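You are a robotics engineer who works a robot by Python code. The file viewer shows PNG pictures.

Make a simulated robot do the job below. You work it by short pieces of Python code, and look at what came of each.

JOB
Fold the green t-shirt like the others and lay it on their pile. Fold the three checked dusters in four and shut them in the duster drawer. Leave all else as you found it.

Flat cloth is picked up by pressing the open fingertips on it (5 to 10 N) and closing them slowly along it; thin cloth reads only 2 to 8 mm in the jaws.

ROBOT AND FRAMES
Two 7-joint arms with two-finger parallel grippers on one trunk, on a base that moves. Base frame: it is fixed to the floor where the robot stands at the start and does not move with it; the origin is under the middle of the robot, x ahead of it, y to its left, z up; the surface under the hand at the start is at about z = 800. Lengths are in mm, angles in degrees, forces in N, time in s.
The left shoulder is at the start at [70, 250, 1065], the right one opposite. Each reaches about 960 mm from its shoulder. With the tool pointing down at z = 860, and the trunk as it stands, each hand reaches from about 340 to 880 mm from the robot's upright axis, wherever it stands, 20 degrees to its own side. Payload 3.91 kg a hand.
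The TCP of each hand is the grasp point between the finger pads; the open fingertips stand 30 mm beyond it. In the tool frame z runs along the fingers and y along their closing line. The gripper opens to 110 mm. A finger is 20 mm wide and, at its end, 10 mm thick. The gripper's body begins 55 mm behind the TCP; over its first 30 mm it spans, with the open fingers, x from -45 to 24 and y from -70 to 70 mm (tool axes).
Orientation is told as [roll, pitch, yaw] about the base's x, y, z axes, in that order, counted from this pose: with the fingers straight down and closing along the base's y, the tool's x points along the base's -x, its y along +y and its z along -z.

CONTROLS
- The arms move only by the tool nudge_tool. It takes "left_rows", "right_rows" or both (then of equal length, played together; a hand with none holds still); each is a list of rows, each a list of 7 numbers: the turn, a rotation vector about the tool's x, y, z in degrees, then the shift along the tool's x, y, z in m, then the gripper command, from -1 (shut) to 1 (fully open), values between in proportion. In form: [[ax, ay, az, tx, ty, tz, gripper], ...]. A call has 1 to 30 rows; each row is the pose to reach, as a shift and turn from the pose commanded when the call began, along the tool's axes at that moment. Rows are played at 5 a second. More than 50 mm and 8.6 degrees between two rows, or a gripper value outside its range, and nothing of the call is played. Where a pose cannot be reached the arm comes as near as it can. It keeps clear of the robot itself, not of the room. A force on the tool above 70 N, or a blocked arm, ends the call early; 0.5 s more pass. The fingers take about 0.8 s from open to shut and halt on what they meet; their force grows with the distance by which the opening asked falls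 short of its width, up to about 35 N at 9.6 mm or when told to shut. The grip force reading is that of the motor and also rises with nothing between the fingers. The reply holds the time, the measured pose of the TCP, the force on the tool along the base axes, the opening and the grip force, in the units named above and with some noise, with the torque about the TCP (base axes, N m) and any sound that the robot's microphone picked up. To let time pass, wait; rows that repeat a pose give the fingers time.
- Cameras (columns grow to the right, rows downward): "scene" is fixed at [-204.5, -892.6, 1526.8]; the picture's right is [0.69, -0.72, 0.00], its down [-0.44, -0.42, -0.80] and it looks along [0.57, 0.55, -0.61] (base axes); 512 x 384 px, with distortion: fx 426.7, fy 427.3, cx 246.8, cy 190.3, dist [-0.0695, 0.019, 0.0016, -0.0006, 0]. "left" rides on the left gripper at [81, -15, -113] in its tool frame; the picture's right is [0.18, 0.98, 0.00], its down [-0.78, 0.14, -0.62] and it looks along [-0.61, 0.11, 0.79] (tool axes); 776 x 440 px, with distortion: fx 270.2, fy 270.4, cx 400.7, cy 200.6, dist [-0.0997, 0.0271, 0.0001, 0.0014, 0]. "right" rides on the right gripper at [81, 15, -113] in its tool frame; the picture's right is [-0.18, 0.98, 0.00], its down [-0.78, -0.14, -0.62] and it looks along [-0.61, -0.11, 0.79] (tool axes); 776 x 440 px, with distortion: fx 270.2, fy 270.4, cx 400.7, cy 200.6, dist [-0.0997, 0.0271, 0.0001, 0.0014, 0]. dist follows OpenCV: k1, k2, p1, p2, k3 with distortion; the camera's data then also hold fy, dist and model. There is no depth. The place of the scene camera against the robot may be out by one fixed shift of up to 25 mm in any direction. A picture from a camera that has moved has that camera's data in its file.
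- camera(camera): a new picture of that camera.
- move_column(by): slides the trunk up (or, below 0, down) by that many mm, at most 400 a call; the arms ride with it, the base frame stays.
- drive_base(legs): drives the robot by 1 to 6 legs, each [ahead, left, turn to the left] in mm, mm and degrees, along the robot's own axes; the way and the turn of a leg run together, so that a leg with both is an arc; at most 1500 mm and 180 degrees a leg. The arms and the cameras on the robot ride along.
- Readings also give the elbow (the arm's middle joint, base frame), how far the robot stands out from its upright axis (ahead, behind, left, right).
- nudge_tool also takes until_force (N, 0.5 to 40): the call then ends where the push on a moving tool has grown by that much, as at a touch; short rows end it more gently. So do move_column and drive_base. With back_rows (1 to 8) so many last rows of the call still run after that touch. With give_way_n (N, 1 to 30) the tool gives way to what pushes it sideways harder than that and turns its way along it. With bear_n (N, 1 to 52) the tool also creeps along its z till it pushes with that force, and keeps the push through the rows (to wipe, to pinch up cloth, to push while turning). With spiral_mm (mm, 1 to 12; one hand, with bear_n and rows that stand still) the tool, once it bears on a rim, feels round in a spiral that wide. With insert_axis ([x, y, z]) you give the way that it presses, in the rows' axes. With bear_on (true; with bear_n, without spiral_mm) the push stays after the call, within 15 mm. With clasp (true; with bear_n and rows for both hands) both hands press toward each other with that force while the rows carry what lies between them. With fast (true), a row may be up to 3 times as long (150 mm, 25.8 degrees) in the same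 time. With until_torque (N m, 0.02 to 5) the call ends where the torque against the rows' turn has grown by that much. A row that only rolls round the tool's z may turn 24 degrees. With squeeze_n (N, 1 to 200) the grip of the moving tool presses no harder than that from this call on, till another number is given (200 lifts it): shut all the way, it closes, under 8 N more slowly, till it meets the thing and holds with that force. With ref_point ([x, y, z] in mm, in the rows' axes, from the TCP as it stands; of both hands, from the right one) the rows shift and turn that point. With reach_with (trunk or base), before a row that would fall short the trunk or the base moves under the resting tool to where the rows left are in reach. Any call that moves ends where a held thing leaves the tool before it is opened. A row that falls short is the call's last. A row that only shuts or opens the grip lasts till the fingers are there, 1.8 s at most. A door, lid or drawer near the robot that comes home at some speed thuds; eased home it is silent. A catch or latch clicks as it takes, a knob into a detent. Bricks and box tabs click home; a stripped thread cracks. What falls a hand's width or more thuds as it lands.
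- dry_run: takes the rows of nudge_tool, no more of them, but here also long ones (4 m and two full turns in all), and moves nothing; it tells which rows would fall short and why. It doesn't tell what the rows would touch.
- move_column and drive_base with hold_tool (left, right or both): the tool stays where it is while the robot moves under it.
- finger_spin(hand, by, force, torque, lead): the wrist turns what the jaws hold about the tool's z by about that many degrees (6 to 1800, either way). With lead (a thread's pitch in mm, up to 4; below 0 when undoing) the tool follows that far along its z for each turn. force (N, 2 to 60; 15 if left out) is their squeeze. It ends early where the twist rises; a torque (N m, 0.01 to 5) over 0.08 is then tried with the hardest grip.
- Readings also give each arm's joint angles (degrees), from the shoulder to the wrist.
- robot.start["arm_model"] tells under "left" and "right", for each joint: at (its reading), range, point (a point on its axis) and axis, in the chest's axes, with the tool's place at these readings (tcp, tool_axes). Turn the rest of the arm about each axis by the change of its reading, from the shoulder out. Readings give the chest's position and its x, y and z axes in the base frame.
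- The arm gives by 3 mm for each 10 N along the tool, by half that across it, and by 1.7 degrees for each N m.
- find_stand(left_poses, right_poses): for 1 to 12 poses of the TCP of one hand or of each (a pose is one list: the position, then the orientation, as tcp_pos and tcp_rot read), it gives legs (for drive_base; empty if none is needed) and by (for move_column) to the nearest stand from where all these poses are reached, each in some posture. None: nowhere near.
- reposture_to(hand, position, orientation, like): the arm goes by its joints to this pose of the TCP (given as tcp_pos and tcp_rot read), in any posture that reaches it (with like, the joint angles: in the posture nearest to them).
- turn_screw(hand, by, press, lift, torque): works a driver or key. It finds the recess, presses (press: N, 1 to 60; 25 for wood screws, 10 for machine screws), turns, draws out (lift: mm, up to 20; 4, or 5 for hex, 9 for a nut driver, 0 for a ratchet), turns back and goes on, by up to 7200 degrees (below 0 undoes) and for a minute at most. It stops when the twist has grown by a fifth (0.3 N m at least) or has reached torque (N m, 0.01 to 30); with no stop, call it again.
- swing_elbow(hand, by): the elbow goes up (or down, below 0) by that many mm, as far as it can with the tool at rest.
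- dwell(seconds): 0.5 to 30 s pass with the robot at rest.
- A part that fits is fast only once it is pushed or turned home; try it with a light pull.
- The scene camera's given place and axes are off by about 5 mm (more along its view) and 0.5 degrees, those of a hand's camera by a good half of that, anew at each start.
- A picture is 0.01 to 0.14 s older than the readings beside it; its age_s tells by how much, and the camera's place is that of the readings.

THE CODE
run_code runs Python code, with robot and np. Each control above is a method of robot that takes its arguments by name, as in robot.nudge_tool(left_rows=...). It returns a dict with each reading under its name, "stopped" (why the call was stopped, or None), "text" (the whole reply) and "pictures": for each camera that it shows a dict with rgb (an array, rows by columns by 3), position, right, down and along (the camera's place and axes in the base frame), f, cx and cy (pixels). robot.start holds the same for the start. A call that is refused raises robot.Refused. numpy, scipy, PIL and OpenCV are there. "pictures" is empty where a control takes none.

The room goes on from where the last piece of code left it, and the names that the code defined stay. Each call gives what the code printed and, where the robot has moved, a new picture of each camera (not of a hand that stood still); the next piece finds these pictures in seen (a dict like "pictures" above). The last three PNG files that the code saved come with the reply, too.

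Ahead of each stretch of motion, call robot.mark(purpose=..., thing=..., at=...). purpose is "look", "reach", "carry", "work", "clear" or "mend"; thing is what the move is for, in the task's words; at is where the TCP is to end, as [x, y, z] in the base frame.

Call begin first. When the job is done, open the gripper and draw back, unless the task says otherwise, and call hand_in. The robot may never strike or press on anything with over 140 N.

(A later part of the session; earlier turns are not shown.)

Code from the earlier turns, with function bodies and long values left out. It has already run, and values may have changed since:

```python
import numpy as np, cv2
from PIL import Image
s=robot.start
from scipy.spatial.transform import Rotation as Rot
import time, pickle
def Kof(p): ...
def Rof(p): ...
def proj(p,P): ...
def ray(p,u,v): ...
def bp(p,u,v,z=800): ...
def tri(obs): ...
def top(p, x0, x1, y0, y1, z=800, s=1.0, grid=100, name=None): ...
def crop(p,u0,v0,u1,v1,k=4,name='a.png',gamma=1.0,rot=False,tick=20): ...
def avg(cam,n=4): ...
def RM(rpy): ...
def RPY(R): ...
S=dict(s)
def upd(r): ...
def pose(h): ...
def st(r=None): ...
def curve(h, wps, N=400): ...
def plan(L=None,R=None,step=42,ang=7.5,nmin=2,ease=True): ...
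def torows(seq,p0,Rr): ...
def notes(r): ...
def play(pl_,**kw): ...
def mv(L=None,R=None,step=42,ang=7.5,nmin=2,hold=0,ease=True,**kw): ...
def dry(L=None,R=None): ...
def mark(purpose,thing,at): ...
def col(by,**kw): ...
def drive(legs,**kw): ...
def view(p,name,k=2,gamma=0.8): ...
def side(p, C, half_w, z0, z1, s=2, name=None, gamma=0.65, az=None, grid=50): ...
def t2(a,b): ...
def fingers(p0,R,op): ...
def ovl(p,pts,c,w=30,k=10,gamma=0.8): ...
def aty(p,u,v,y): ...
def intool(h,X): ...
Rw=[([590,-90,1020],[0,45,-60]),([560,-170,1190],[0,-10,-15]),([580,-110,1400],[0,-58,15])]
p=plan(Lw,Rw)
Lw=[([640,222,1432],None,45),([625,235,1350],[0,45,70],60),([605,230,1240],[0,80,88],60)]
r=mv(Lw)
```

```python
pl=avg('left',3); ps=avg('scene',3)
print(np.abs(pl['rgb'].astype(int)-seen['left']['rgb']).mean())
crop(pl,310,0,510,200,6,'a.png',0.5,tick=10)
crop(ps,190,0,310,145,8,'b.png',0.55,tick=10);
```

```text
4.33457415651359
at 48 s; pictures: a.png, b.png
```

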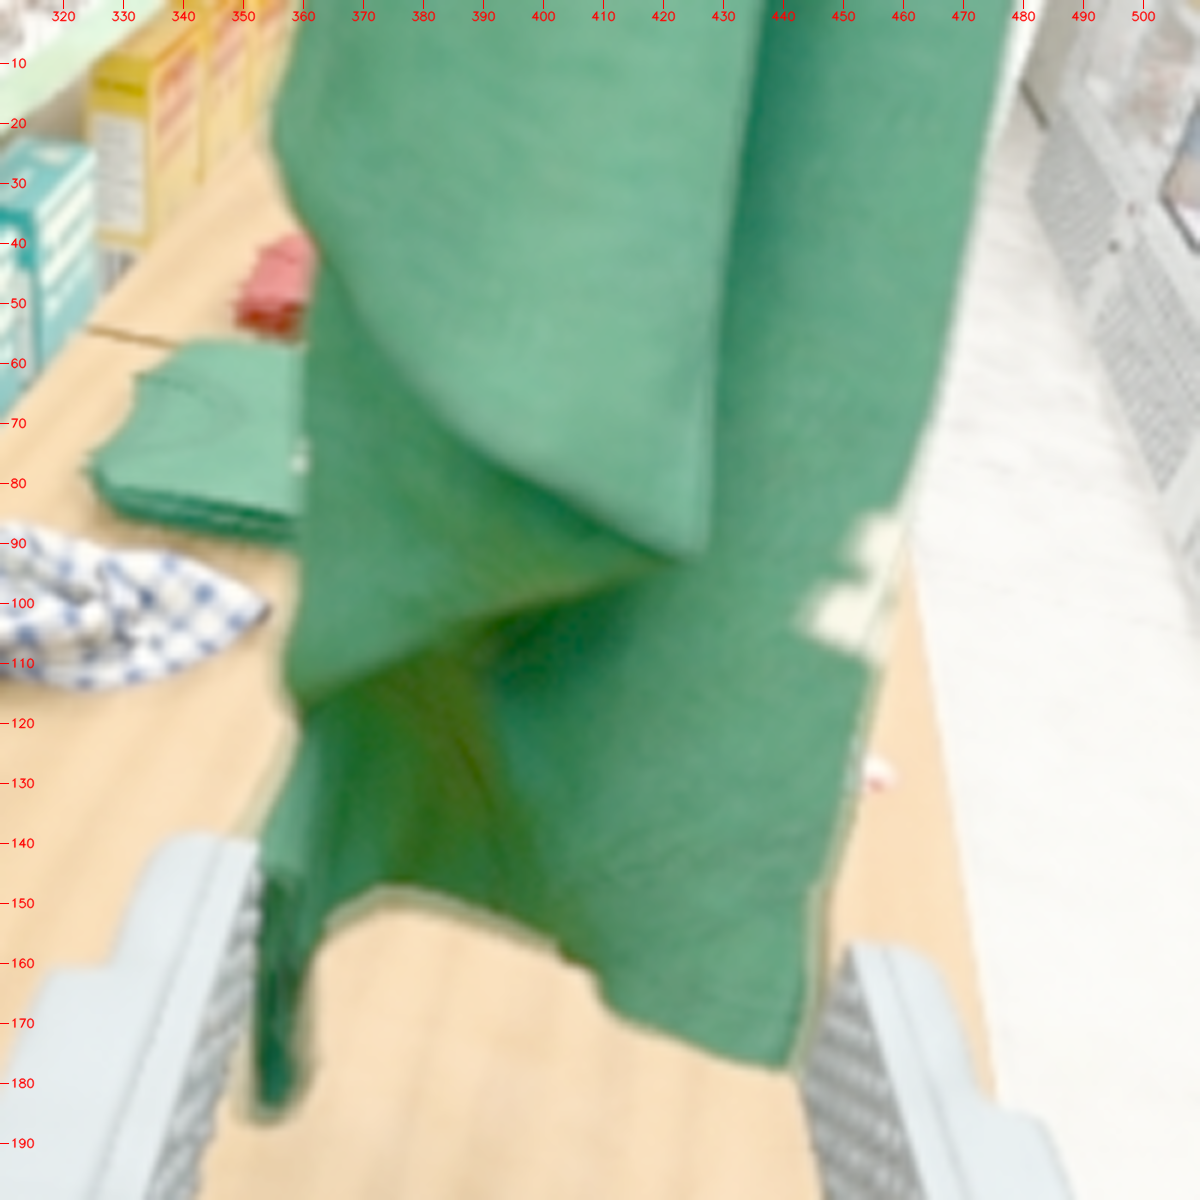

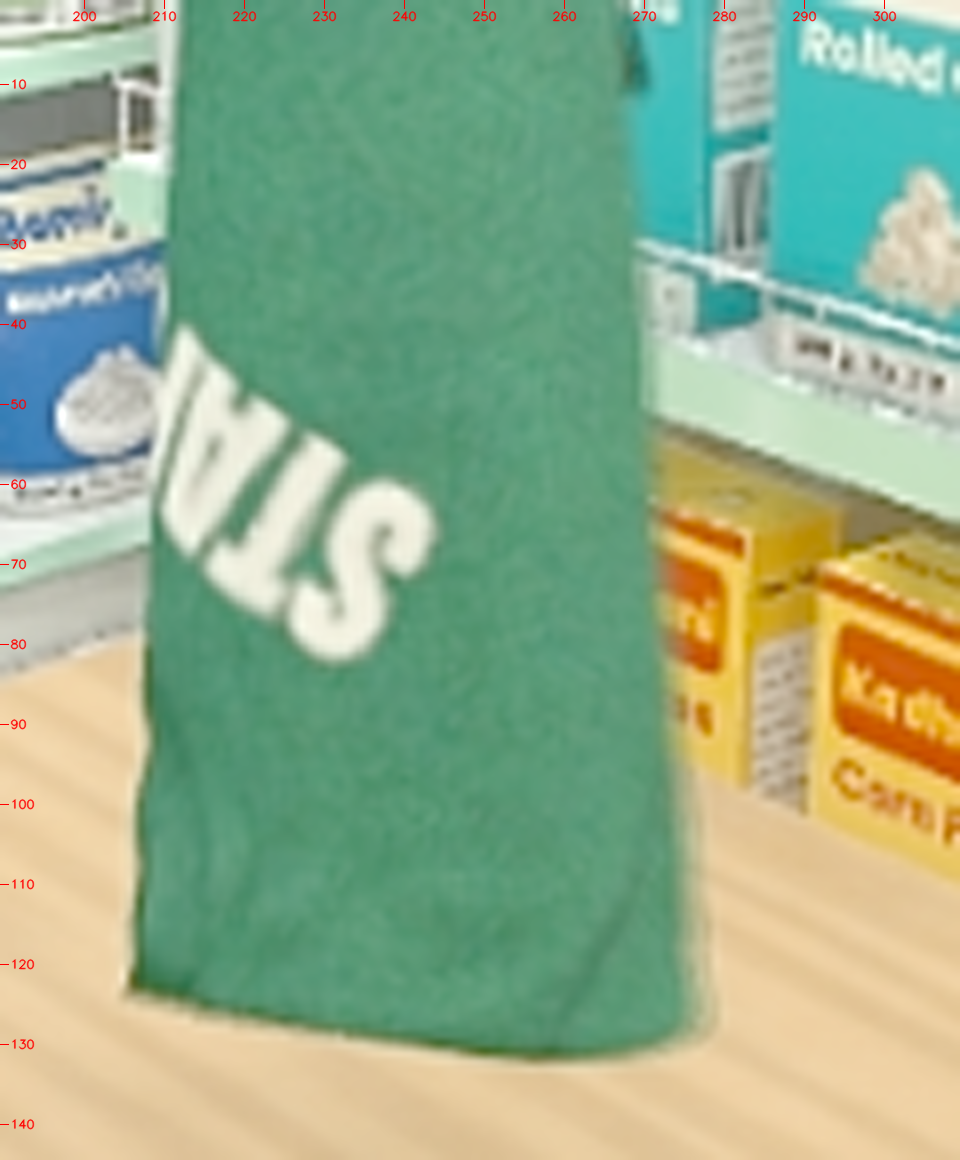

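```python
def cam(c): return robot.camera(camera=c)['pictures'][c]
a=cam('left'); b=cam('left'); pl=avg('left',3); ps=avg('scene',3)
def enh(p,u0,v0,u1,v1,k,name,rot=False):
    g=cv2.resize(p['rgb'][v0:v1,u0:u1],None,fx=k,fy=k,interpolation=cv2.INTER_CUBIC)
    lab=cv2.cvtColor(g,cv2.COLOR_RGB2LAB); lab[...,0]=cv2.createCLAHE(4,(4,4)).apply(lab[...,0])
    q=cv2.cvtColor(lab,cv2.COLOR_LAB2RGB)
    if rot: q=np.ascontiguousarray(q[::-1,::-1])
    Image.fromarray(q).save(name)
enh(pl,330,0,500,200,6,'a.png')
crop(ps,240,0,300,50,16,'b.png',0.55,tick=10)
for y in(-160,-130,-100): print('scene tip',aty(ps,270,11,y).round(),proj(pl,aty(ps,270,11,y)).round())
for y in(0,-40,-80): print('flap tip',aty(pl,426,92,y).round())
print(tri([(pl,441,177),(ps,205,123)]))
```

```text
scene tip [ 638. -160. 1244.] [379.   3.]
scene tip [ 672. -130. 1232.] [353.  12.]
scene tip [ 707. -100. 1220.] [326.  22.]
flap tip [ 562.    0. 1188.]
flap tip [ 555.  -40. 1170.]
flap tip [ 547.  -80. 1151.]
(array([466.00631028, -89.17889399, 966.86353612]), [2.8, 2.8])
at 54 s; pictures: a.png, b.png
```

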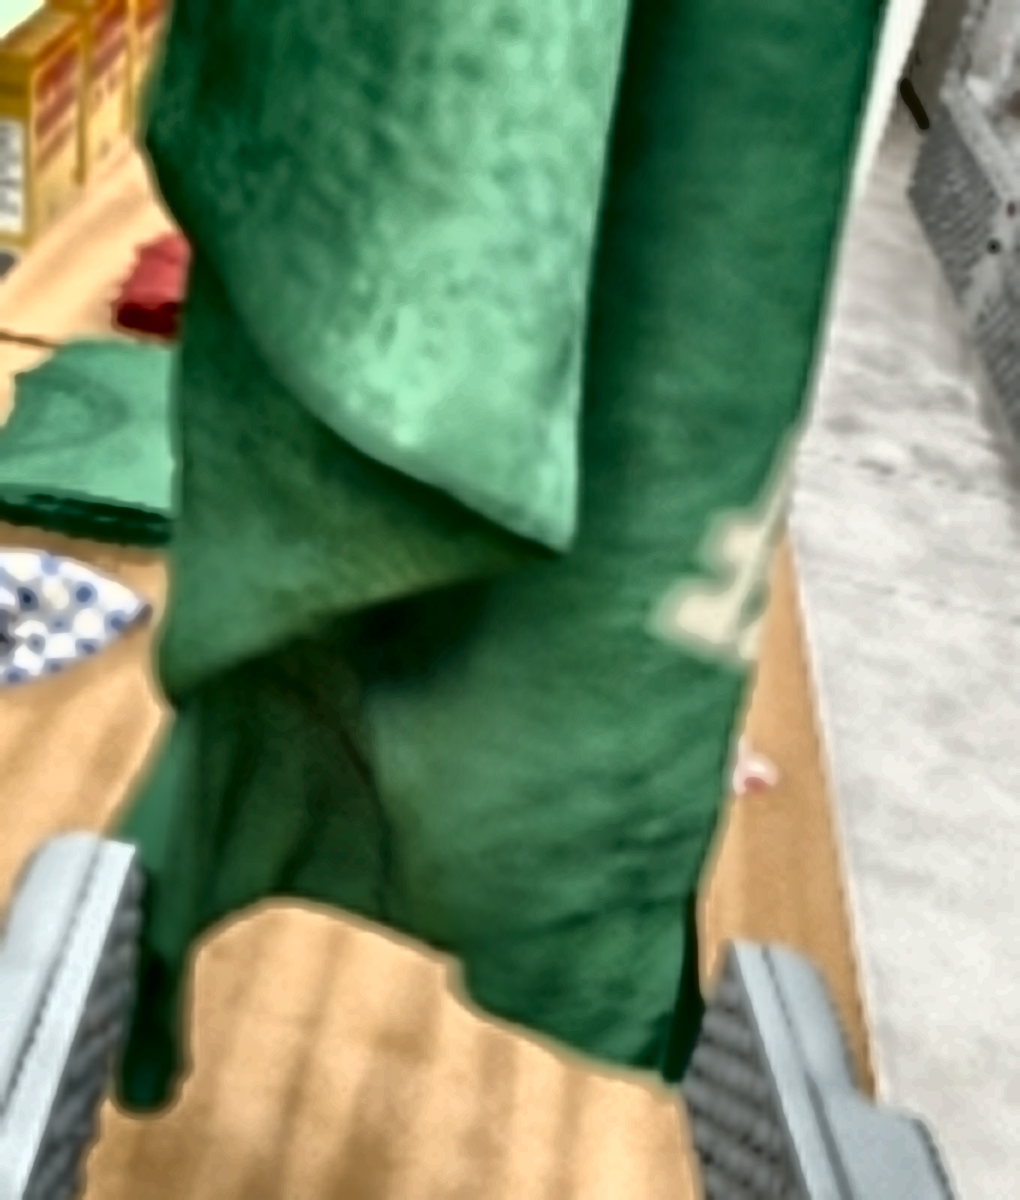

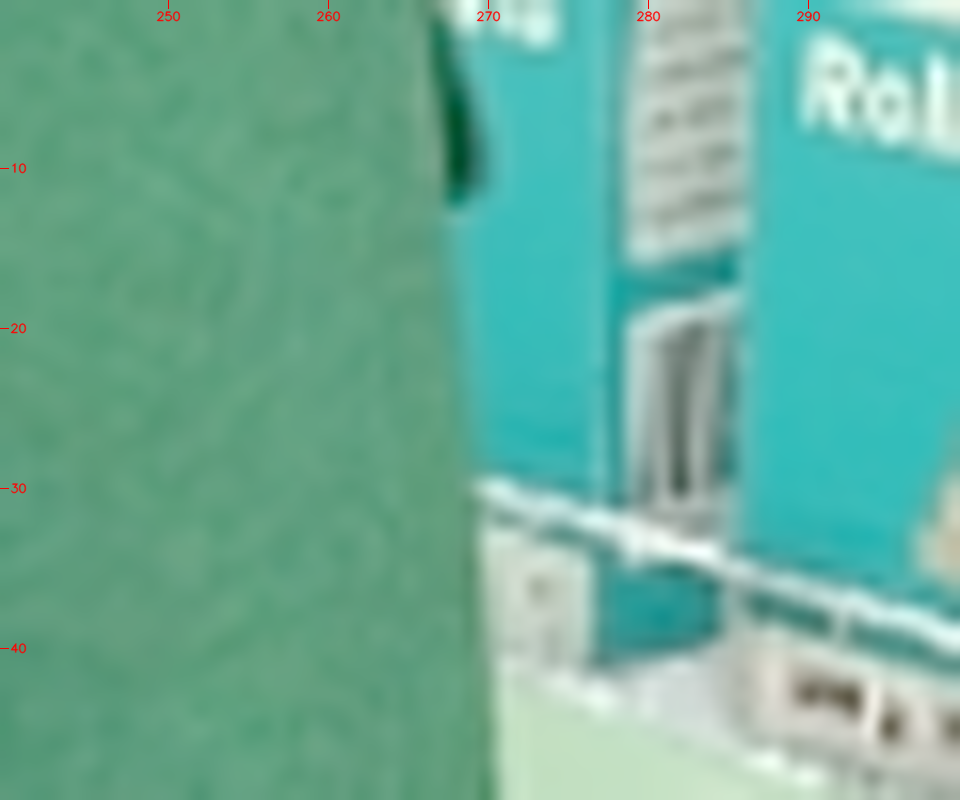

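```python
p0,Rr_=pose('right'); tip=p0+Rr_[:,2]*22
Rn=RM([0,-58,70]); 
Lw=[([660,190,1290],[0,86,80],50)]
Rw=[(np.array([560,-110,tip[2]])-Rn[:,2]*22,Rn)]
dry(Lw,Rw)
```

```text
right hand would fall short: row 4, 5 (row 4: joint 7 at its end (1 is at the shoulder); short by 2.0 mm and 3.0 degrees; another posture of the arm reaches the last pose; with reach_with the robot looks for a place from which the rows are in reach)
at 55 s; pictures: scene
```

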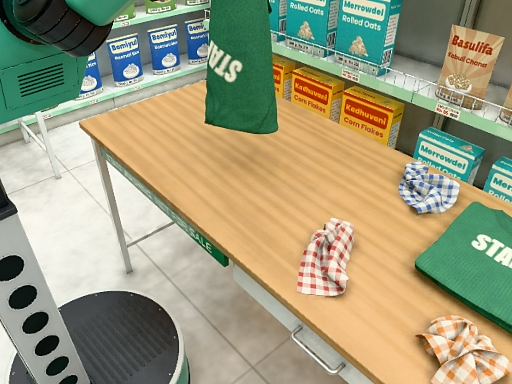

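```python
for rr in ([0,-75,65],[0,-85,70],[0,-65,55]):
    Rn=RM(rr); Rw=[(np.array([560,-110,tip[2]])-Rn[:,2]*22,Rn)]
    print(rr); dry(Lw,Rw)
```

```text
[0, -75, 65]
every row is in reach
[0, -85, 70]
right hand would fall short: row 6 (row 6: joint 7 at its end (1 is at the shoulder); short by 3.0 mm and 7.0 degrees; another posture of the arm reaches the last pose; with reach_with the robot looks for a place from which the rows are in reach)
[0, -65, 55]
every row is in reach
at 55 s; pictures: scene
```

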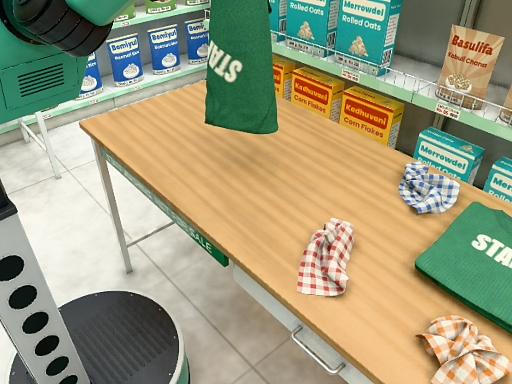

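```python
Rn=RM([0,-74,64]); Rw=[(np.array([565,-110,tip[2]])-Rn[:,2]*22,Rn)]
mark('reach','green t-shirt second hem corner',[650,-50,1240])
r=mv(Lw,Rw,ang=5); st(r)
time.sleep(3)
pl=cam('left'); ps=cam('scene')
enh(pl,300,0,520,200,6,'a.png')
```

```text
> left joints allow a turn about the tool's z of: [290.0, -70.0]
  > right joints allow a turn about the tool's z of: [340.0, 0.0]
L [659.8, 190.6, 1290.3] [-1.1, 86.1, 78.6] F [0.0, -0.3, 0.5] op 50.9 0.0 elb [348.8, 499.2, 1222.6] q [60, 41, -47, 76, 145, -79, 106]
R [556.2, -128.9, 1695.8] [1.7, -73.2, 60.4] F [-0.4, 0.2, -0.8] op 2.4 16.0 elb [428.3, -430.6, 1409.4] q [94, 28, -24, 94, -90, 85, -172]
t 59.3 base [1.3, 1.1, 0.2] chest [6.3, 0.4, 1363.4]
at 61 s; pictures: scene, right, left, a.png
```

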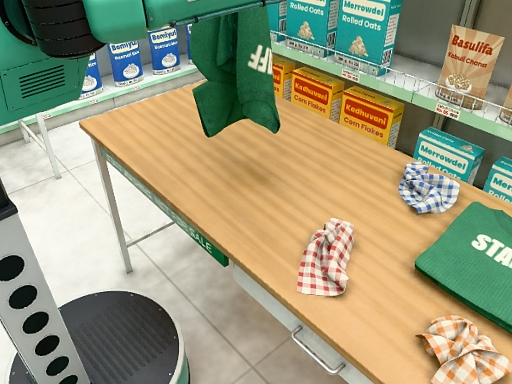

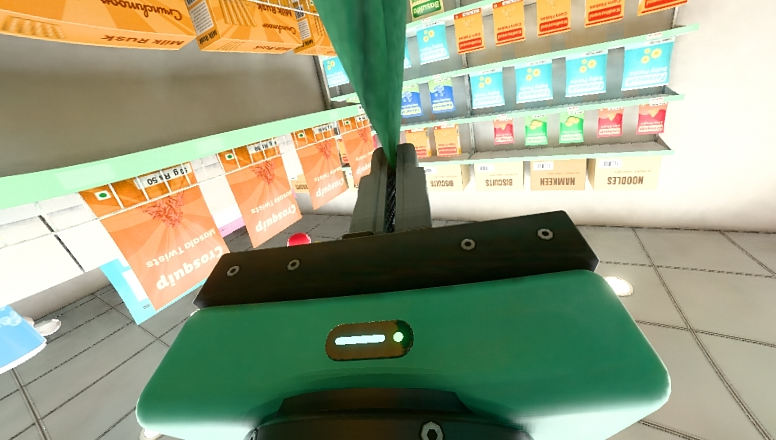

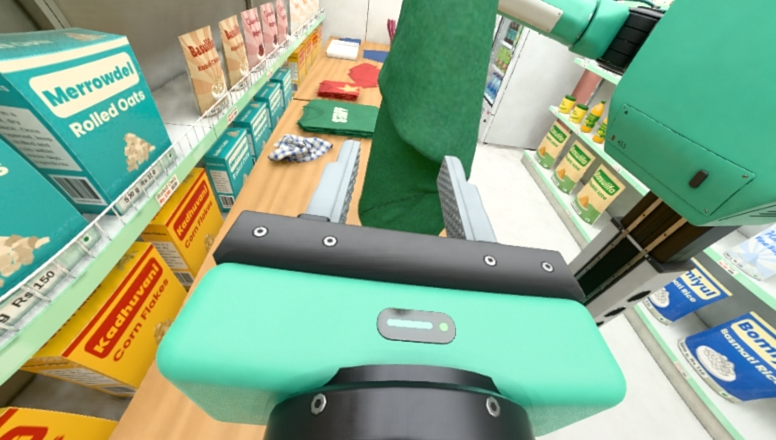

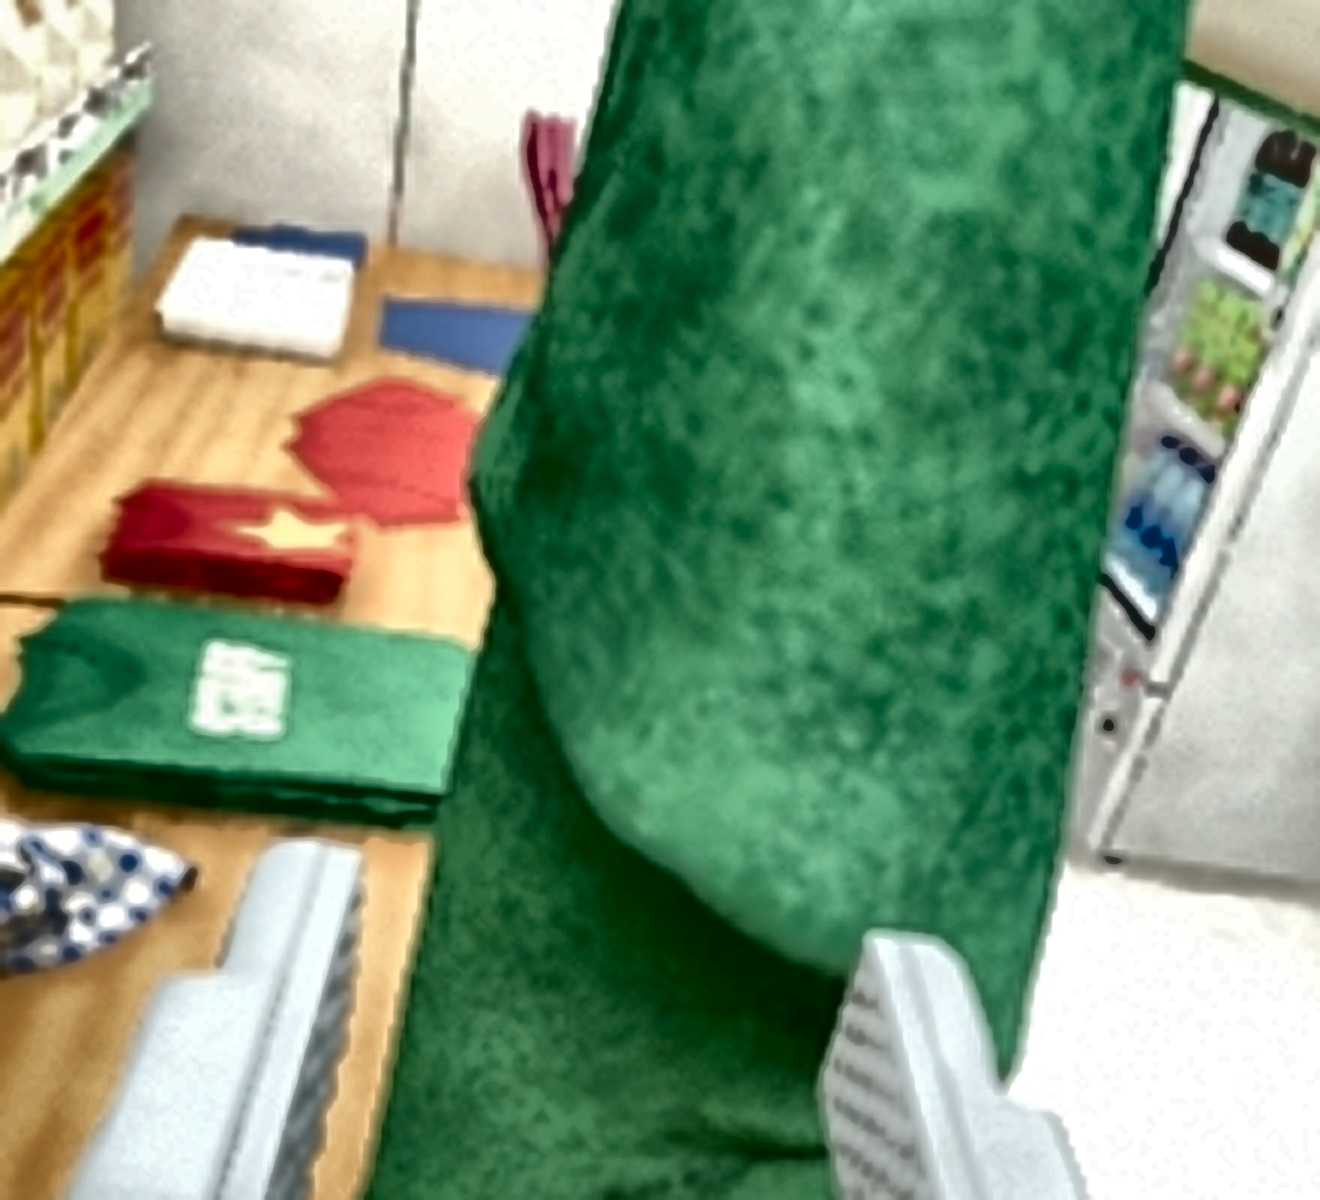

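```python
def RZ(a): return Rot.from_euler('z',a,degrees=True).as_matrix()
Rn=RM([0,-76,118])@RZ(42)
Rw=[(np.array([530,-70,tip[2]])-Rn[:,2]*22,Rn)]
Lw=[([635,160,1275],[0,82,62],50)]
dry(Lw,Rw)
```

```text
every row is in reach
at 61 s; pictures: scene
```

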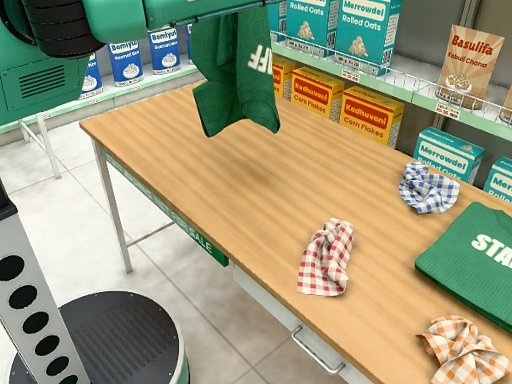

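```python
mark('reach','green t-shirt second hem corner',[540,10,1245])
r=mv(Lw,Rw,ang=5); st(r)
time.sleep(3.5)
pl=cam('left'); ps=cam('scene')
enh(pl,300,0,520,200,6,'a.png')
```

```text
> left joints allow a turn about the tool's z of: [290.0, -80.0]
  > right joints allow a turn about the tool's z of: [360.0, -10.0]
L [633.9, 161.3, 1274.3] [-2.0, 82.2, 60.4] F [1.0, -0.4, -0.3] op 50.9 0.0 elb [379.3, 464.1, 1227.0] q [64, 34, -50, 70, 144, -94, 103]
R [538.4, -88.9, 1693.2] [69.3, -46.5, 43.5] F [0.4, 0.2, -0.5] op 2.4 15.9 elb [465.0, -310.2, 1411.1] q [94, 9, -15, 67, -56, 104, -163]
t 63.8 base [1.3, 1.1, 0.2] chest [6.1, 1.2, 1363.7]
at 66 s; pictures: scene, right, left, a.png
```

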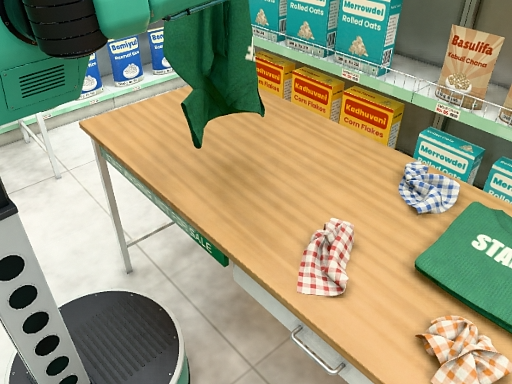

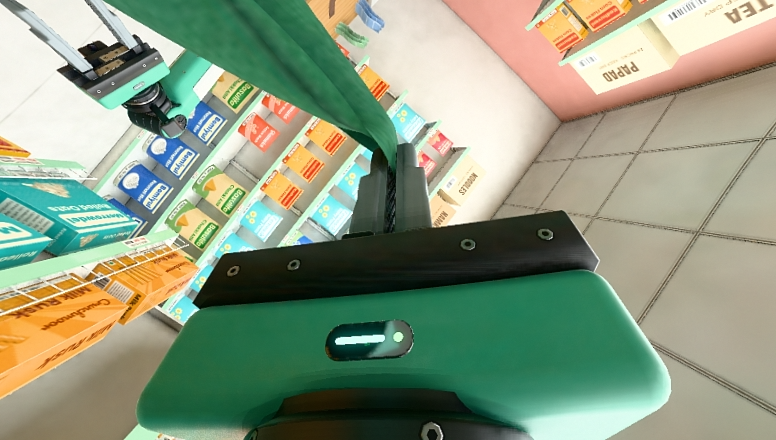

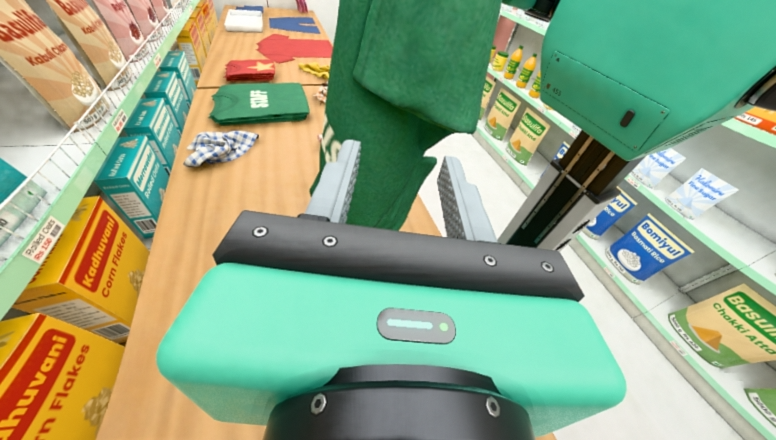

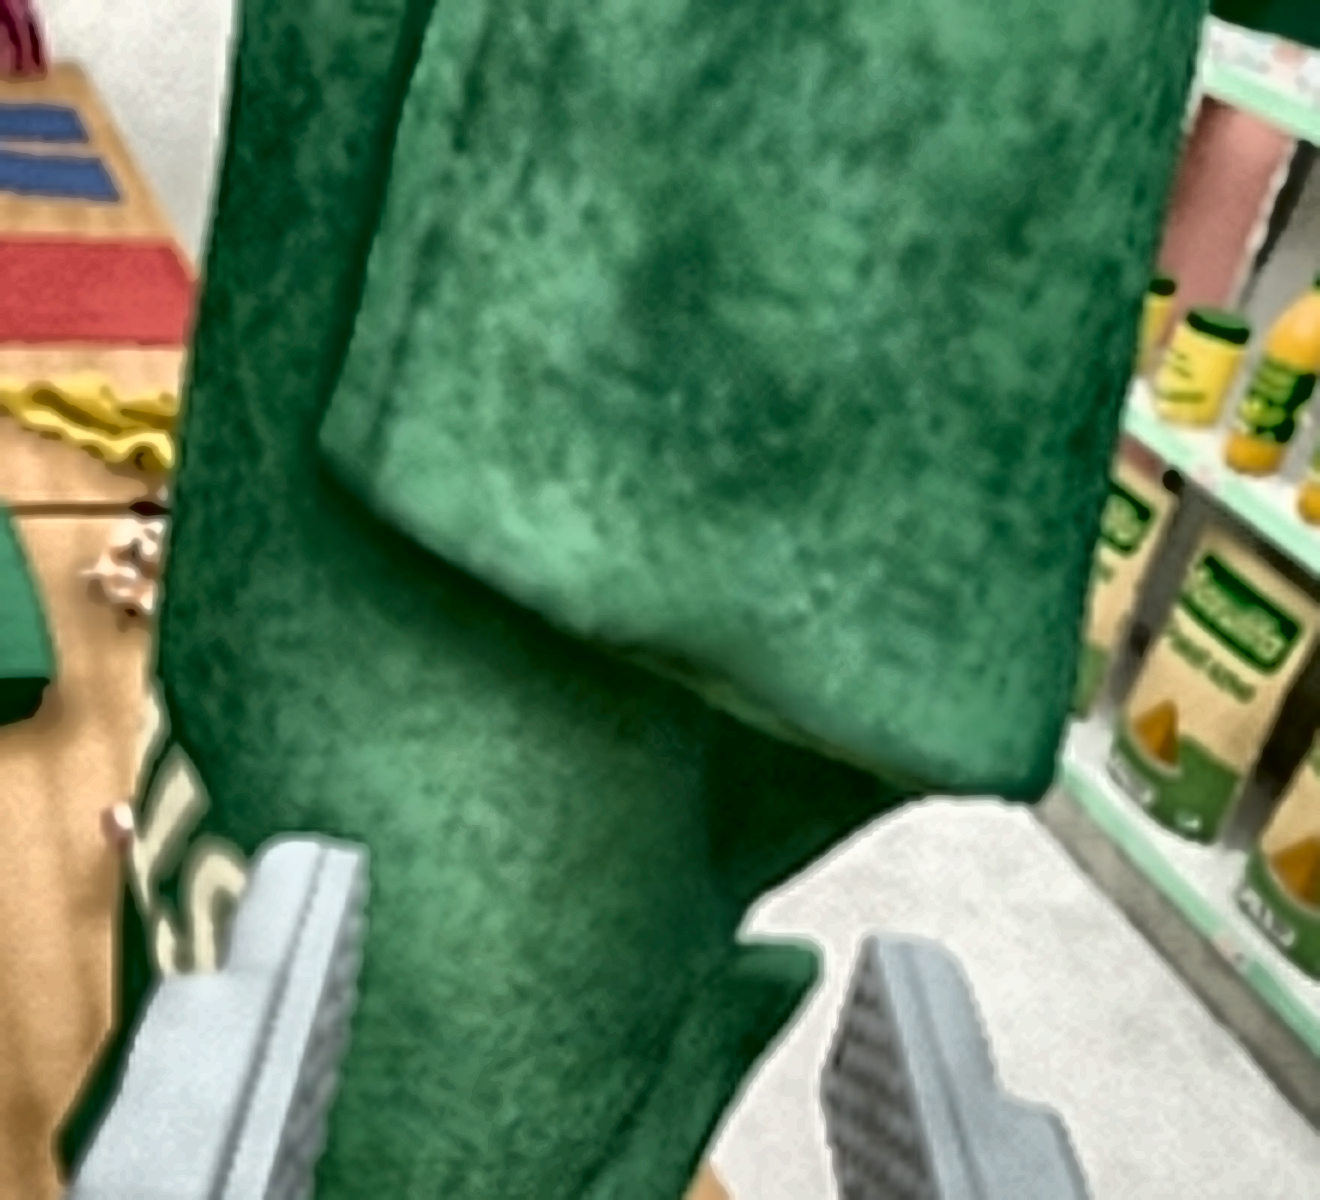

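```python
pl=avg('left',3); ps=avg('scene',2)
crop(pl,310,0,510,170,7,'a.png',0.55,tick=10)
crop(ps,150,0,280,150,8,'b.png',0.55,tick=10)
for z in(1250,1235,1220): print(z,bp(pl,353,73,z).round(), proj(ps,bp(pl,353,73,z)).round())
for z in(1200,1185,1170): print(z,bp(pl,473,133,z).round(), proj(ps,bp(pl,473,133,z)).round())
print(pl['position'])
```

```text
1250 [ 585.  -51. 1250.] [225.   5.]
1235 [ 572.  -88. 1235.] [231.  14.]
1220 [ 559. -124. 1220.] [238.  24.]
1200 [ 443.   22. 1200.] [165.  30.]
1185 [ 421.    3. 1185.] [163.  40.]
1170 [ 399.  -16. 1170.] [162.  50.]
[ 693.1  243.7 1371. ]
at 66 s; pictures: a.png, b.png
```

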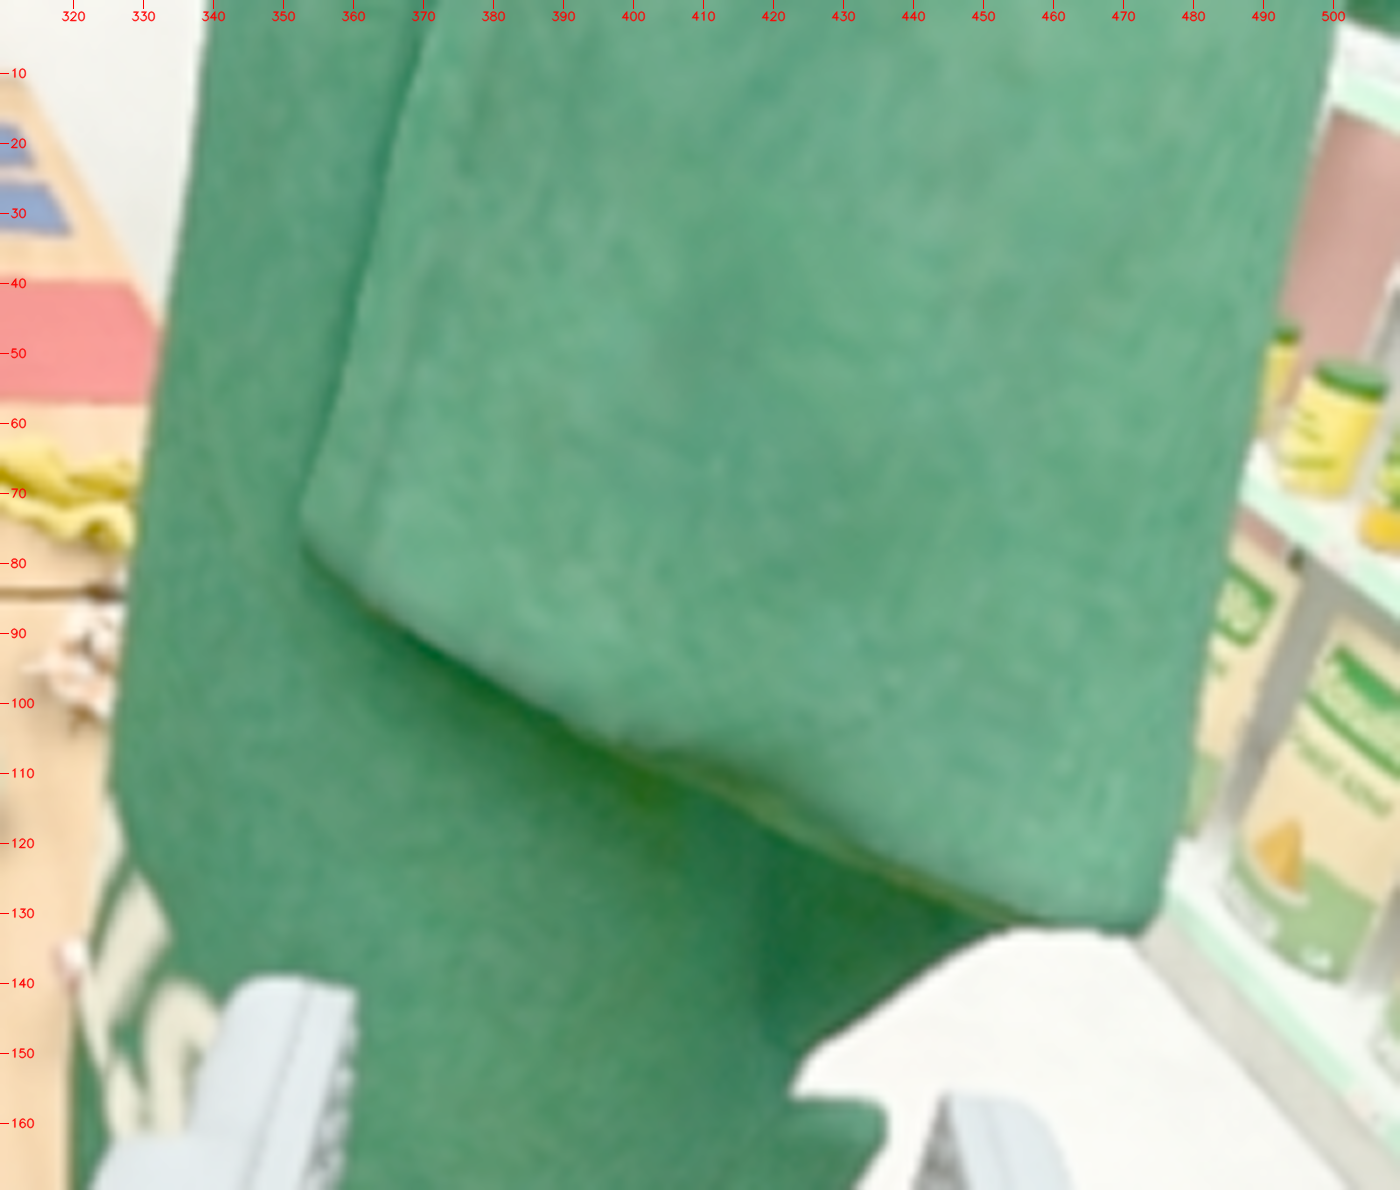

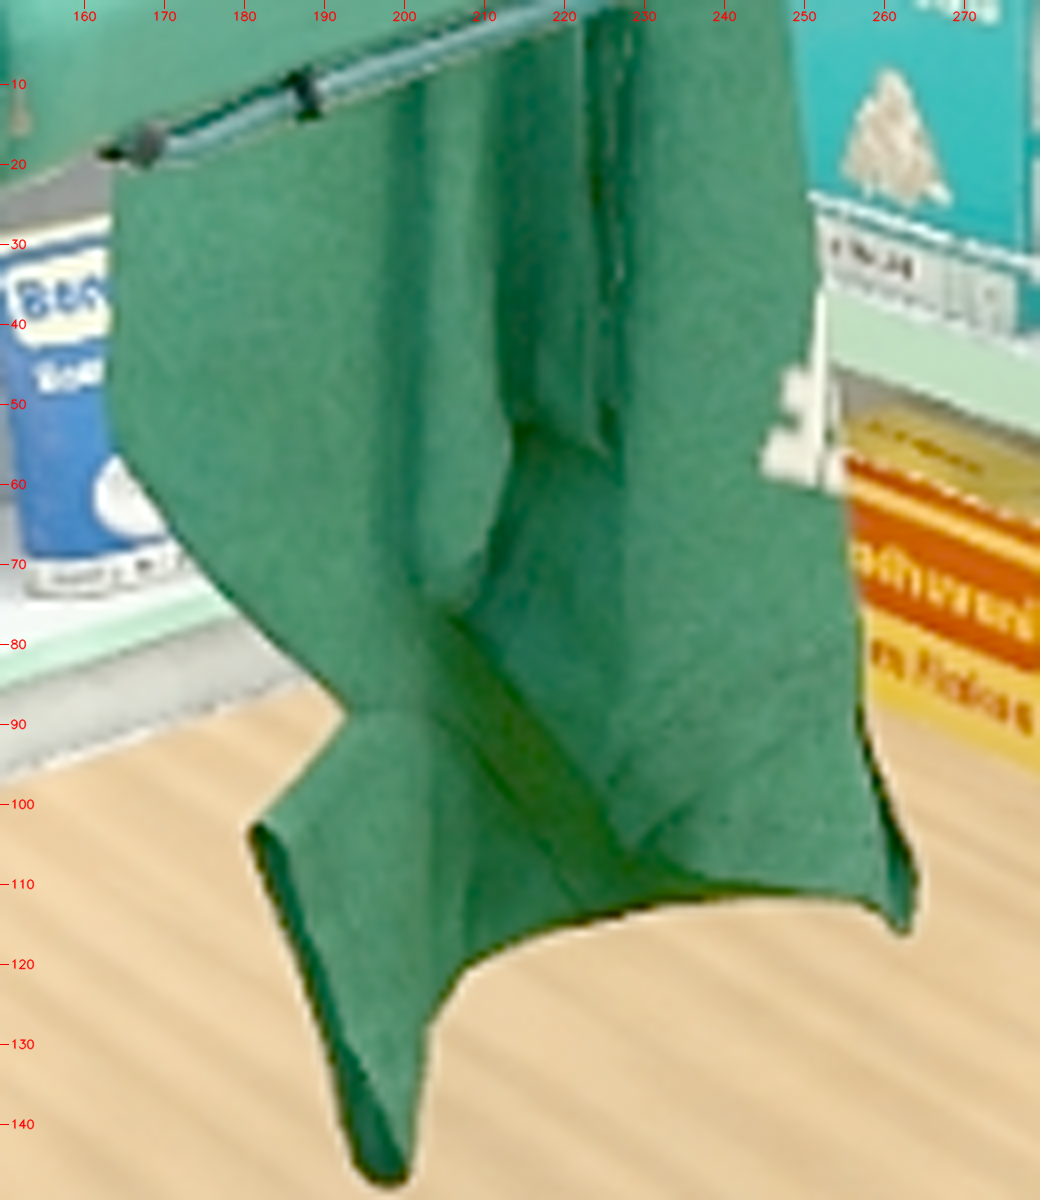

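```python
p0,Rr_=pose('right'); D=np.array([-80,150,0.]); pR_before=p0.copy(); plB=pl
Rw=[(p0+D*0.4,None),(p0+D,None)]
Lw=[([660,190,1285],[0,68,40],50),([625,130,1290],[0,55,15],50)]
dry(Lw,Rw)
Lw2=Lw+[([500,90,1250],[0,55,10],50)]
dry(Lw2,Rw+[(None,)])
```

```text
left hand would fall short: row 3, 4, 5 (row 3: joint 5, 6 at its end (1 is at the shoulder); short by 3.0 mm and 7.0 degrees; another posture of the arm reaches the last pose; with reach_with the robot looks for a place from which the rows are in reach)
left hand would fall short: row 3, 4 (row 3: joint 5, 6 at its end (1 is at the shoulder); short by 3.0 mm and 7.0 degrees; another posture of the arm reaches the last pose; with reach_with the robot looks for a place from which the rows are in reach)
at 66 s; pictures: scene
```

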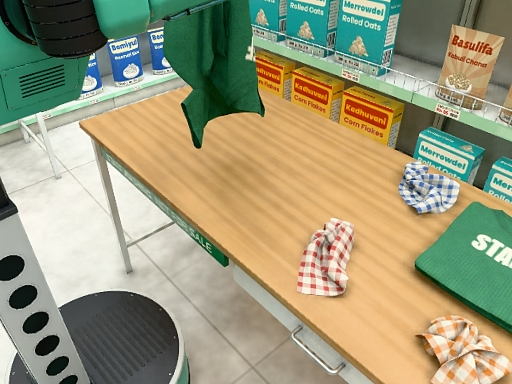

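```python
from scipy.optimize import least_squares
AM=s['arm_model']
def fk(h,q):
    m=AM[h]; R=np.eye(3); t=np.zeros(3); pts=[]
    for i in range(7):
        a=np.array(m['axis'][i]); a=a/np.linalg.norm(a); p=np.array(m['point'][i])
        pts.append(R@p+t)
        Ri=Rot.from_rotvec(a*np.radians(q[i]-m['at'][i])).as_matrix()
        t=R@(p-Ri@p)+t; R=R@Ri
    return R@np.array(m['tcp'])+t, R@np.array(m['tool_axes']).T, pts
def chest(): return np.array(S['chest position']),np.array(S['chest axes']).T
def fkw(h,q,ch=None):
    c,C=ch or chest(); p,R,pts=fk(h,q); return c+C@p,C@R,[c+C@x for x in pts]
for h in('left','right'):
    p,R,pts=fkw(h,S[h+'_joint angles']); print(h,p.round(),pose(h)[0],np.degrees(Rot.from_matrix(R.T@pose(h)[1]).magnitude()).round(1),pts[3].round())
def ik(h,P,R,q0=None,ch=None,wm=0.02):
    if np.ndim(R)==1: R=RM(R)
    rg=np.array(AM[h]['range']); q0=np.clip(np.array(S[h+'_joint angles'] if q0 is None else q0,float),rg[:,0]+1,rg[:,1]-1)
    mid=rg.mean(1); half=(rg[:,1]-rg[:,0])/2
    def f(q):
        p,Rq,_=fkw(h,q,ch)
        return np.r_[p-P,Rot.from_matrix(R.T@Rq).as_rotvec(degrees=True)*3,2*np.abs((q-mid)/half)**6,wm*(q-q0)]
    o=least_squares(f,q0,bounds=(rg[:,0],rg[:,1]),max_nfev=60)
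    e=o.fun; return o.x.round(),round(float(np.linalg.norm(e[:3])),1),round(float(np.linalg.norm(e[3:6])/3),1),fkw(h,o.x,ch)[2][3].round()
for P in([625,130,1290],[500,90,1250],[560,-60,1250]):
  for rr in([0,55,15],[0,40,15],[0,55,30],[0,30,5]):
    print(P,rr,*ik('left',np.array(P),rr))
```

```text
left [ 630.  163. 1277.] [ 633.9  161.3 1274.3] 0.2 [ 381.  466. 1225.]
right [ 533.  -86. 1695.] [ 538.4  -88.9 1693.2] 0.2 [ 465. -306. 1410.]
[625, 130, 1290] [0, 55, 15] [ 108.   14. -128.   53.  164. -115.   49.] 1.5 1.0 [ 448.  334. 1476.]
[625, 130, 1290] [0, 40, 15] [ 102.   21. -102.   62.  137. -111.   60.] 0.0 0.0 [ 444.  380. 1439.]
[625, 130, 1290] [0, 55, 30] [  92.   25.  -89.   59.  144. -113.   77.] 0.0 0.0 [ 444.  400. 1379.]
[625, 130, 1290] [0, 30, 5] [ 105.   21. -104.   67.  130. -108.   52.] 0.0 0.0 [ 439.  380. 1460.]
[500, 90, 1250] [0, 55, 15] [  87.   29.  -85.   86.  141. -106.   82.] 0.0 0.0 [ 431.  429. 1343.]
[500, 90, 1250] [0, 40, 15] [  91.   30.  -86.   92.  130. -102.   83.] 0.0 0.0 [ 427.  438. 1367.]
[500, 90, 1250] [0, 55, 30] [  78.   33.  -73.   91.  136. -100.   96.] 0.0 0.0 [ 410.  455. 1295.]
[500, 90, 1250] [0, 30, 5] [  96.   29.  -90.   96.  124. -101.   75.] 0.0 0.0 [ 429.  430. 1399.]
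[560, -60, 1250] [0, 55, 15] [  88.    4.  -87.   58.  140. -109.   78.] 0.0 0.0 [ 472.  264. 1349.]
[560, -60, 1250] [0, 40, 15] [  92.    7.  -88.   66.  130. -103.   80.] 0.0 0.0 [ 471.  279. 1375.]
[560, -60, 1250] [0, 55, 30] [  81.   10.  -75.   67.  132. -100.   94.] 0.0 0.0 [ 465.  304. 1307.]
[560, -60, 1250] [0, 30, 5] [  96.    5.  -92.   68.  125. -102.   71.] 0.0 0.0 [ 470.  269. 1406.]
at 66 s; pictures: none, as the robot has not moved
```

```python
Lw=[([655,20,1280],[0,50,35],50)]
dry(Lw)
mark('reach','green t-shirt second hem corner',[565,-60,1250])
r=mv(Lw); st(r)
pl2=avg('left',3)
crop(pl2,280,0,520,230,5,'a.png',0.55,tick=10)
for z in(1265,1250,1235,1220): print(z,bp(plB,353,75,z).round(), proj(pl2,bp(plB,353,75,z)).round())
```

```text
every row is in reach
  > left joints allow a turn about the tool's z of: [260.0, -90.0]
L [654.6, 19.0, 1279.2] [0.3, 50.2, 35.2] F [-0.4, 0.0, 0.4] op 50.9 0.0 elb [464.5, 305.8, 1336.7] q [84, 10, -68, 50, 124, -112, 88]
R [539.5, -90.6, 1691.3] [69.2, -46.5, 43.5] F [1.3, -0.2, -1.3] op 2.4 15.6 elb [465.0, -310.2, 1411.1] q [94, 9, -15, 67, -56, 104, -163]
t 68.2 base [1.3, 1.1, 0.2] chest [7.3, 0.4, 1365.1]
1265 [ 600.  -10. 1265.] [421. 107.]
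1250 [ 587.  -46. 1250.] [390.  74.]
1235 [ 574.  -82. 1235.] [366.  48.]
1220 [ 561. -117. 1220.] [346.  28.]
at 69 s; pictures: scene, left, a.png
```

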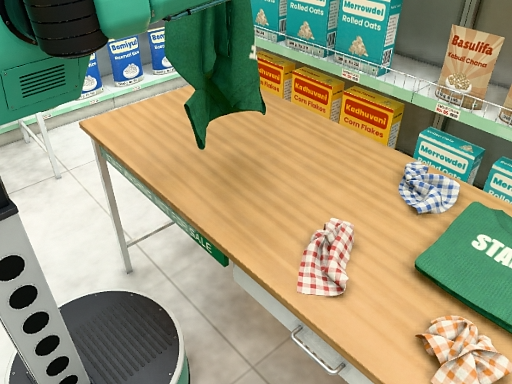

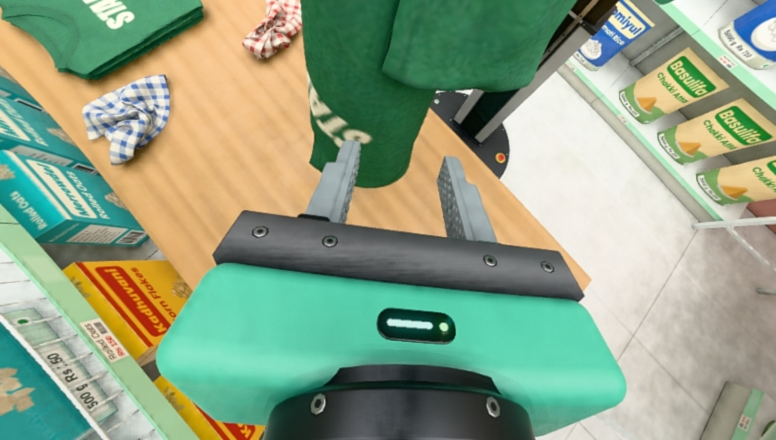

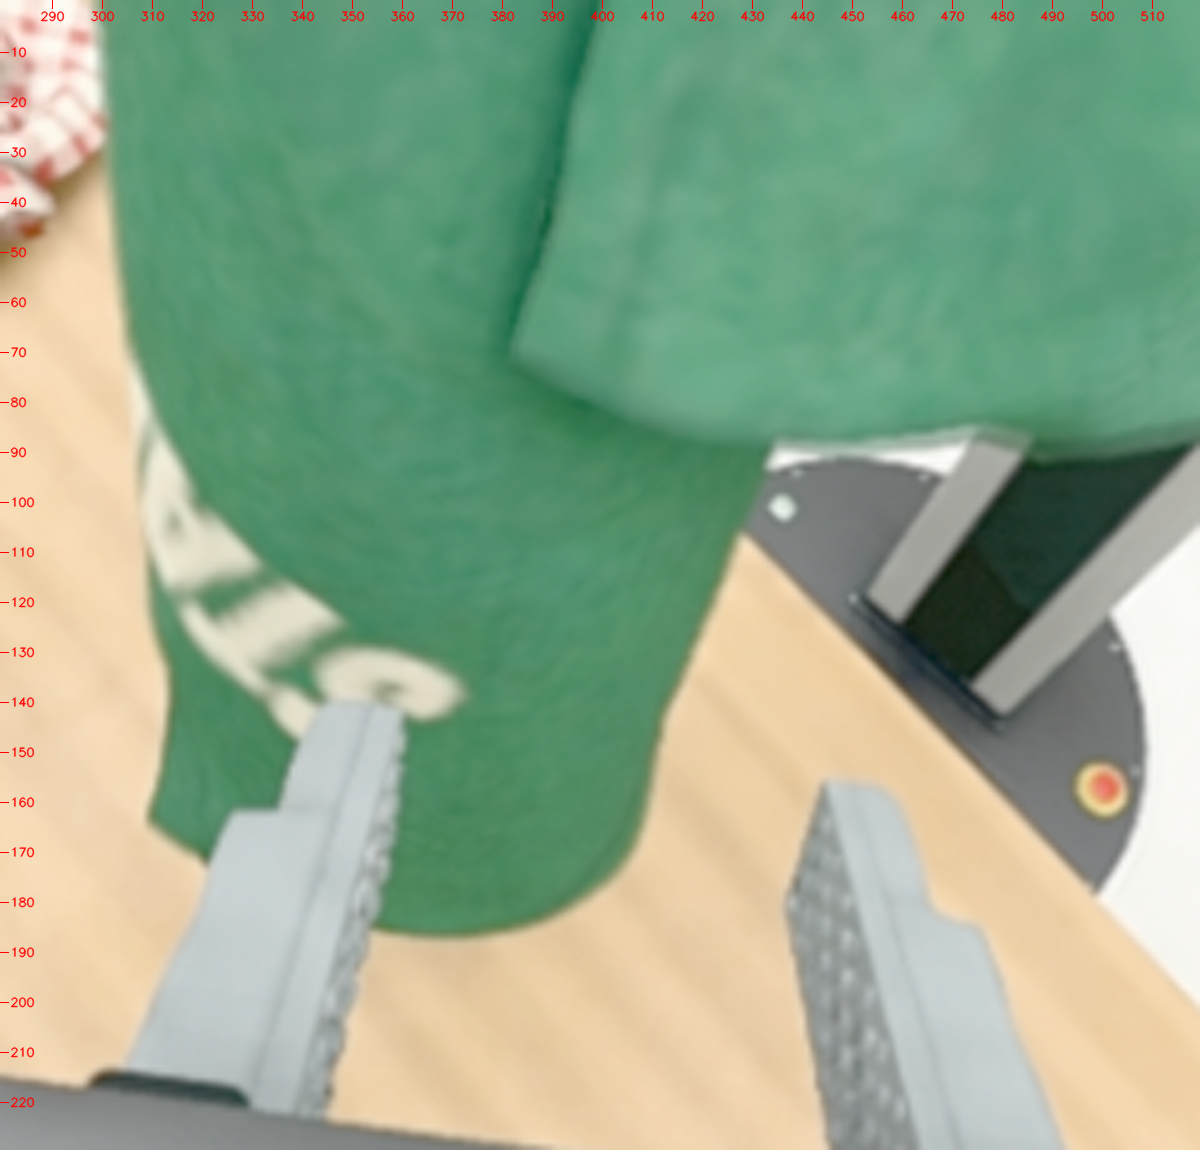

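```python
print(tri([(plB,353,76),(pl2,382,70)]))
print(tri([(plB,362,85),(pl2,402,82)]))
print(tri([(plB,473,133),(pl2,530,85)]), tri([(plB,473,133),(ps,164,55)]))
# scale check from the hem band's width
for p,a,b in((plB,(353,73),(363,75)),(pl2,(383,66),(405,68))):
    B=np.array([585,-52,1247.]); d=np.linalg.norm(B-p['position']); print(np.linalg.norm(ray(p,*a)-ray(p,*b))*d, (B-p['position']).round())
```

```text
(array([ 584.71983363,  -54.28447317, 1244.84695093]), [0.8, 0.8])
(array([ 578.9057689 ,  -38.84108182, 1240.65873556]), [0.8, 0.8])
(array([ 462.19314125,   37.15542316, 1209.43318775]), [3.4, 3.4]) (array([ 391.44140697,  -27.88690258, 1162.05244511]), [4.0, 4.0])
11.504675487712266 [-108. -296. -124.]
15.962352965314505 [-107.  -78. -168.]
at 69 s; pictures: none, as the robot has not moved
```

```python
tipR=np.array([530,-70,tip[2]])
for az in(140,155):
  for pit in(-80,-95):
    for ro in(42,55):
        Rn=RM([0,pit,az])@RZ(ro); print('R',az,pit,ro,*ik('right',tipR-Rn[:,2]*22,Rn))
for P in([572,-31,1255],[620,-45,1280]):
  for rr in([0,45,0],[0,40,-15],[0,35,-15],[0,45,-15]):
    print(P,rr,*ik('left',np.array(P),rr))
```

```text
R 140 -80 42 [  97.    5.  -19.   51.  -39.  115. -172.] 1.1 0.7 [ 467. -274. 1434.]
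R 140 -80 55 [  99.    8.  -27.   50.  -32.  114. -163.] 0.0 0.0 [ 463. -293. 1446.]
R 140 -95 42 [  88.   -0.   -7.   59.  -41.  106. -165.] 0.0 0.0 [ 473. -243. 1372.]
R 140 -95 55 [  89.    3.  -14.   59.  -35.  104. -155.] 0.0 0.0 [ 473. -266. 1376.]
R 155 -80 42 [  97.    4.  -25.   49.  -24.  115. -172.] 13.4 8.1 [ 468. -268. 1431.]
R 155 -80 55 [ 104.   11.  -47.   47.   -9.  115. -172.] 10.0 6.0 [ 455. -307. 1471.]
R 155 -95 42 [  93.   -2.  -14.   47.  -26.  115. -168.] 0.1 0.0 [ 471. -231. 1405.]
R 155 -95 55 [  94.    1.  -20.   47.  -22.  114. -158.] 0.0 0.0 [ 471. -246. 1410.]
[572, -31, 1255] [0, 45, 0] [  98.    3. -101.   58.  140. -111.   59.] 0.0 0.0 [ 470.  253. 1417.]
[572, -31, 1255] [0, 40, -15] [ 103.   -1. -109.   58.  138. -112.   43.] 0.0 0.0 [ 464.  227. 1449.]
[572, -31, 1255] [0, 35, -15] [ 103.    1. -106.   62.  133. -108.   45.] 0.0 0.0 [ 464.  241. 1450.]
[572, -31, 1255] [0, 45, -15] [ 104.   -3. -114.   54.  144. -115.   41.] 0.0 0.0 [ 462.  210. 1450.]
[620, -45, 1280] [0, 45, 0] [ 107.  -10. -131.   37.  164. -115.   41.] 1.0 0.6 [ 451.  165. 1467.]
[620, -45, 1280] [0, 40, -15] [ 111.  -15. -140.   37.  162. -115.   24.] 0.8 0.4 [ 437.  134. 1485.]
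[620, -45, 1280] [0, 35, -15] [ 105.   -8. -112.   43.  136. -115.   35.] 0.1 0.0 [ 457.  181. 1456.]
[620, -45, 1280] [0, 45, -15] [ 111.  -15. -140.   39.  164. -115.   24.] 6.7 4.0 [ 438.  138. 1486.]
at 69 s; pictures: none, as the robot has not moved
```

```python
Rn=RM([0,-92,148])@RZ(46); tipR=np.array([505,-35,tip[2]])
Rw=[(tipR-Rn[:,2]*22,Rn)]
Lw=[([612,0,1290],[0,42,0],56)]
dry(Lw,Rw)
```

```text
every row is in reach
at 69 s; pictures: scene
```

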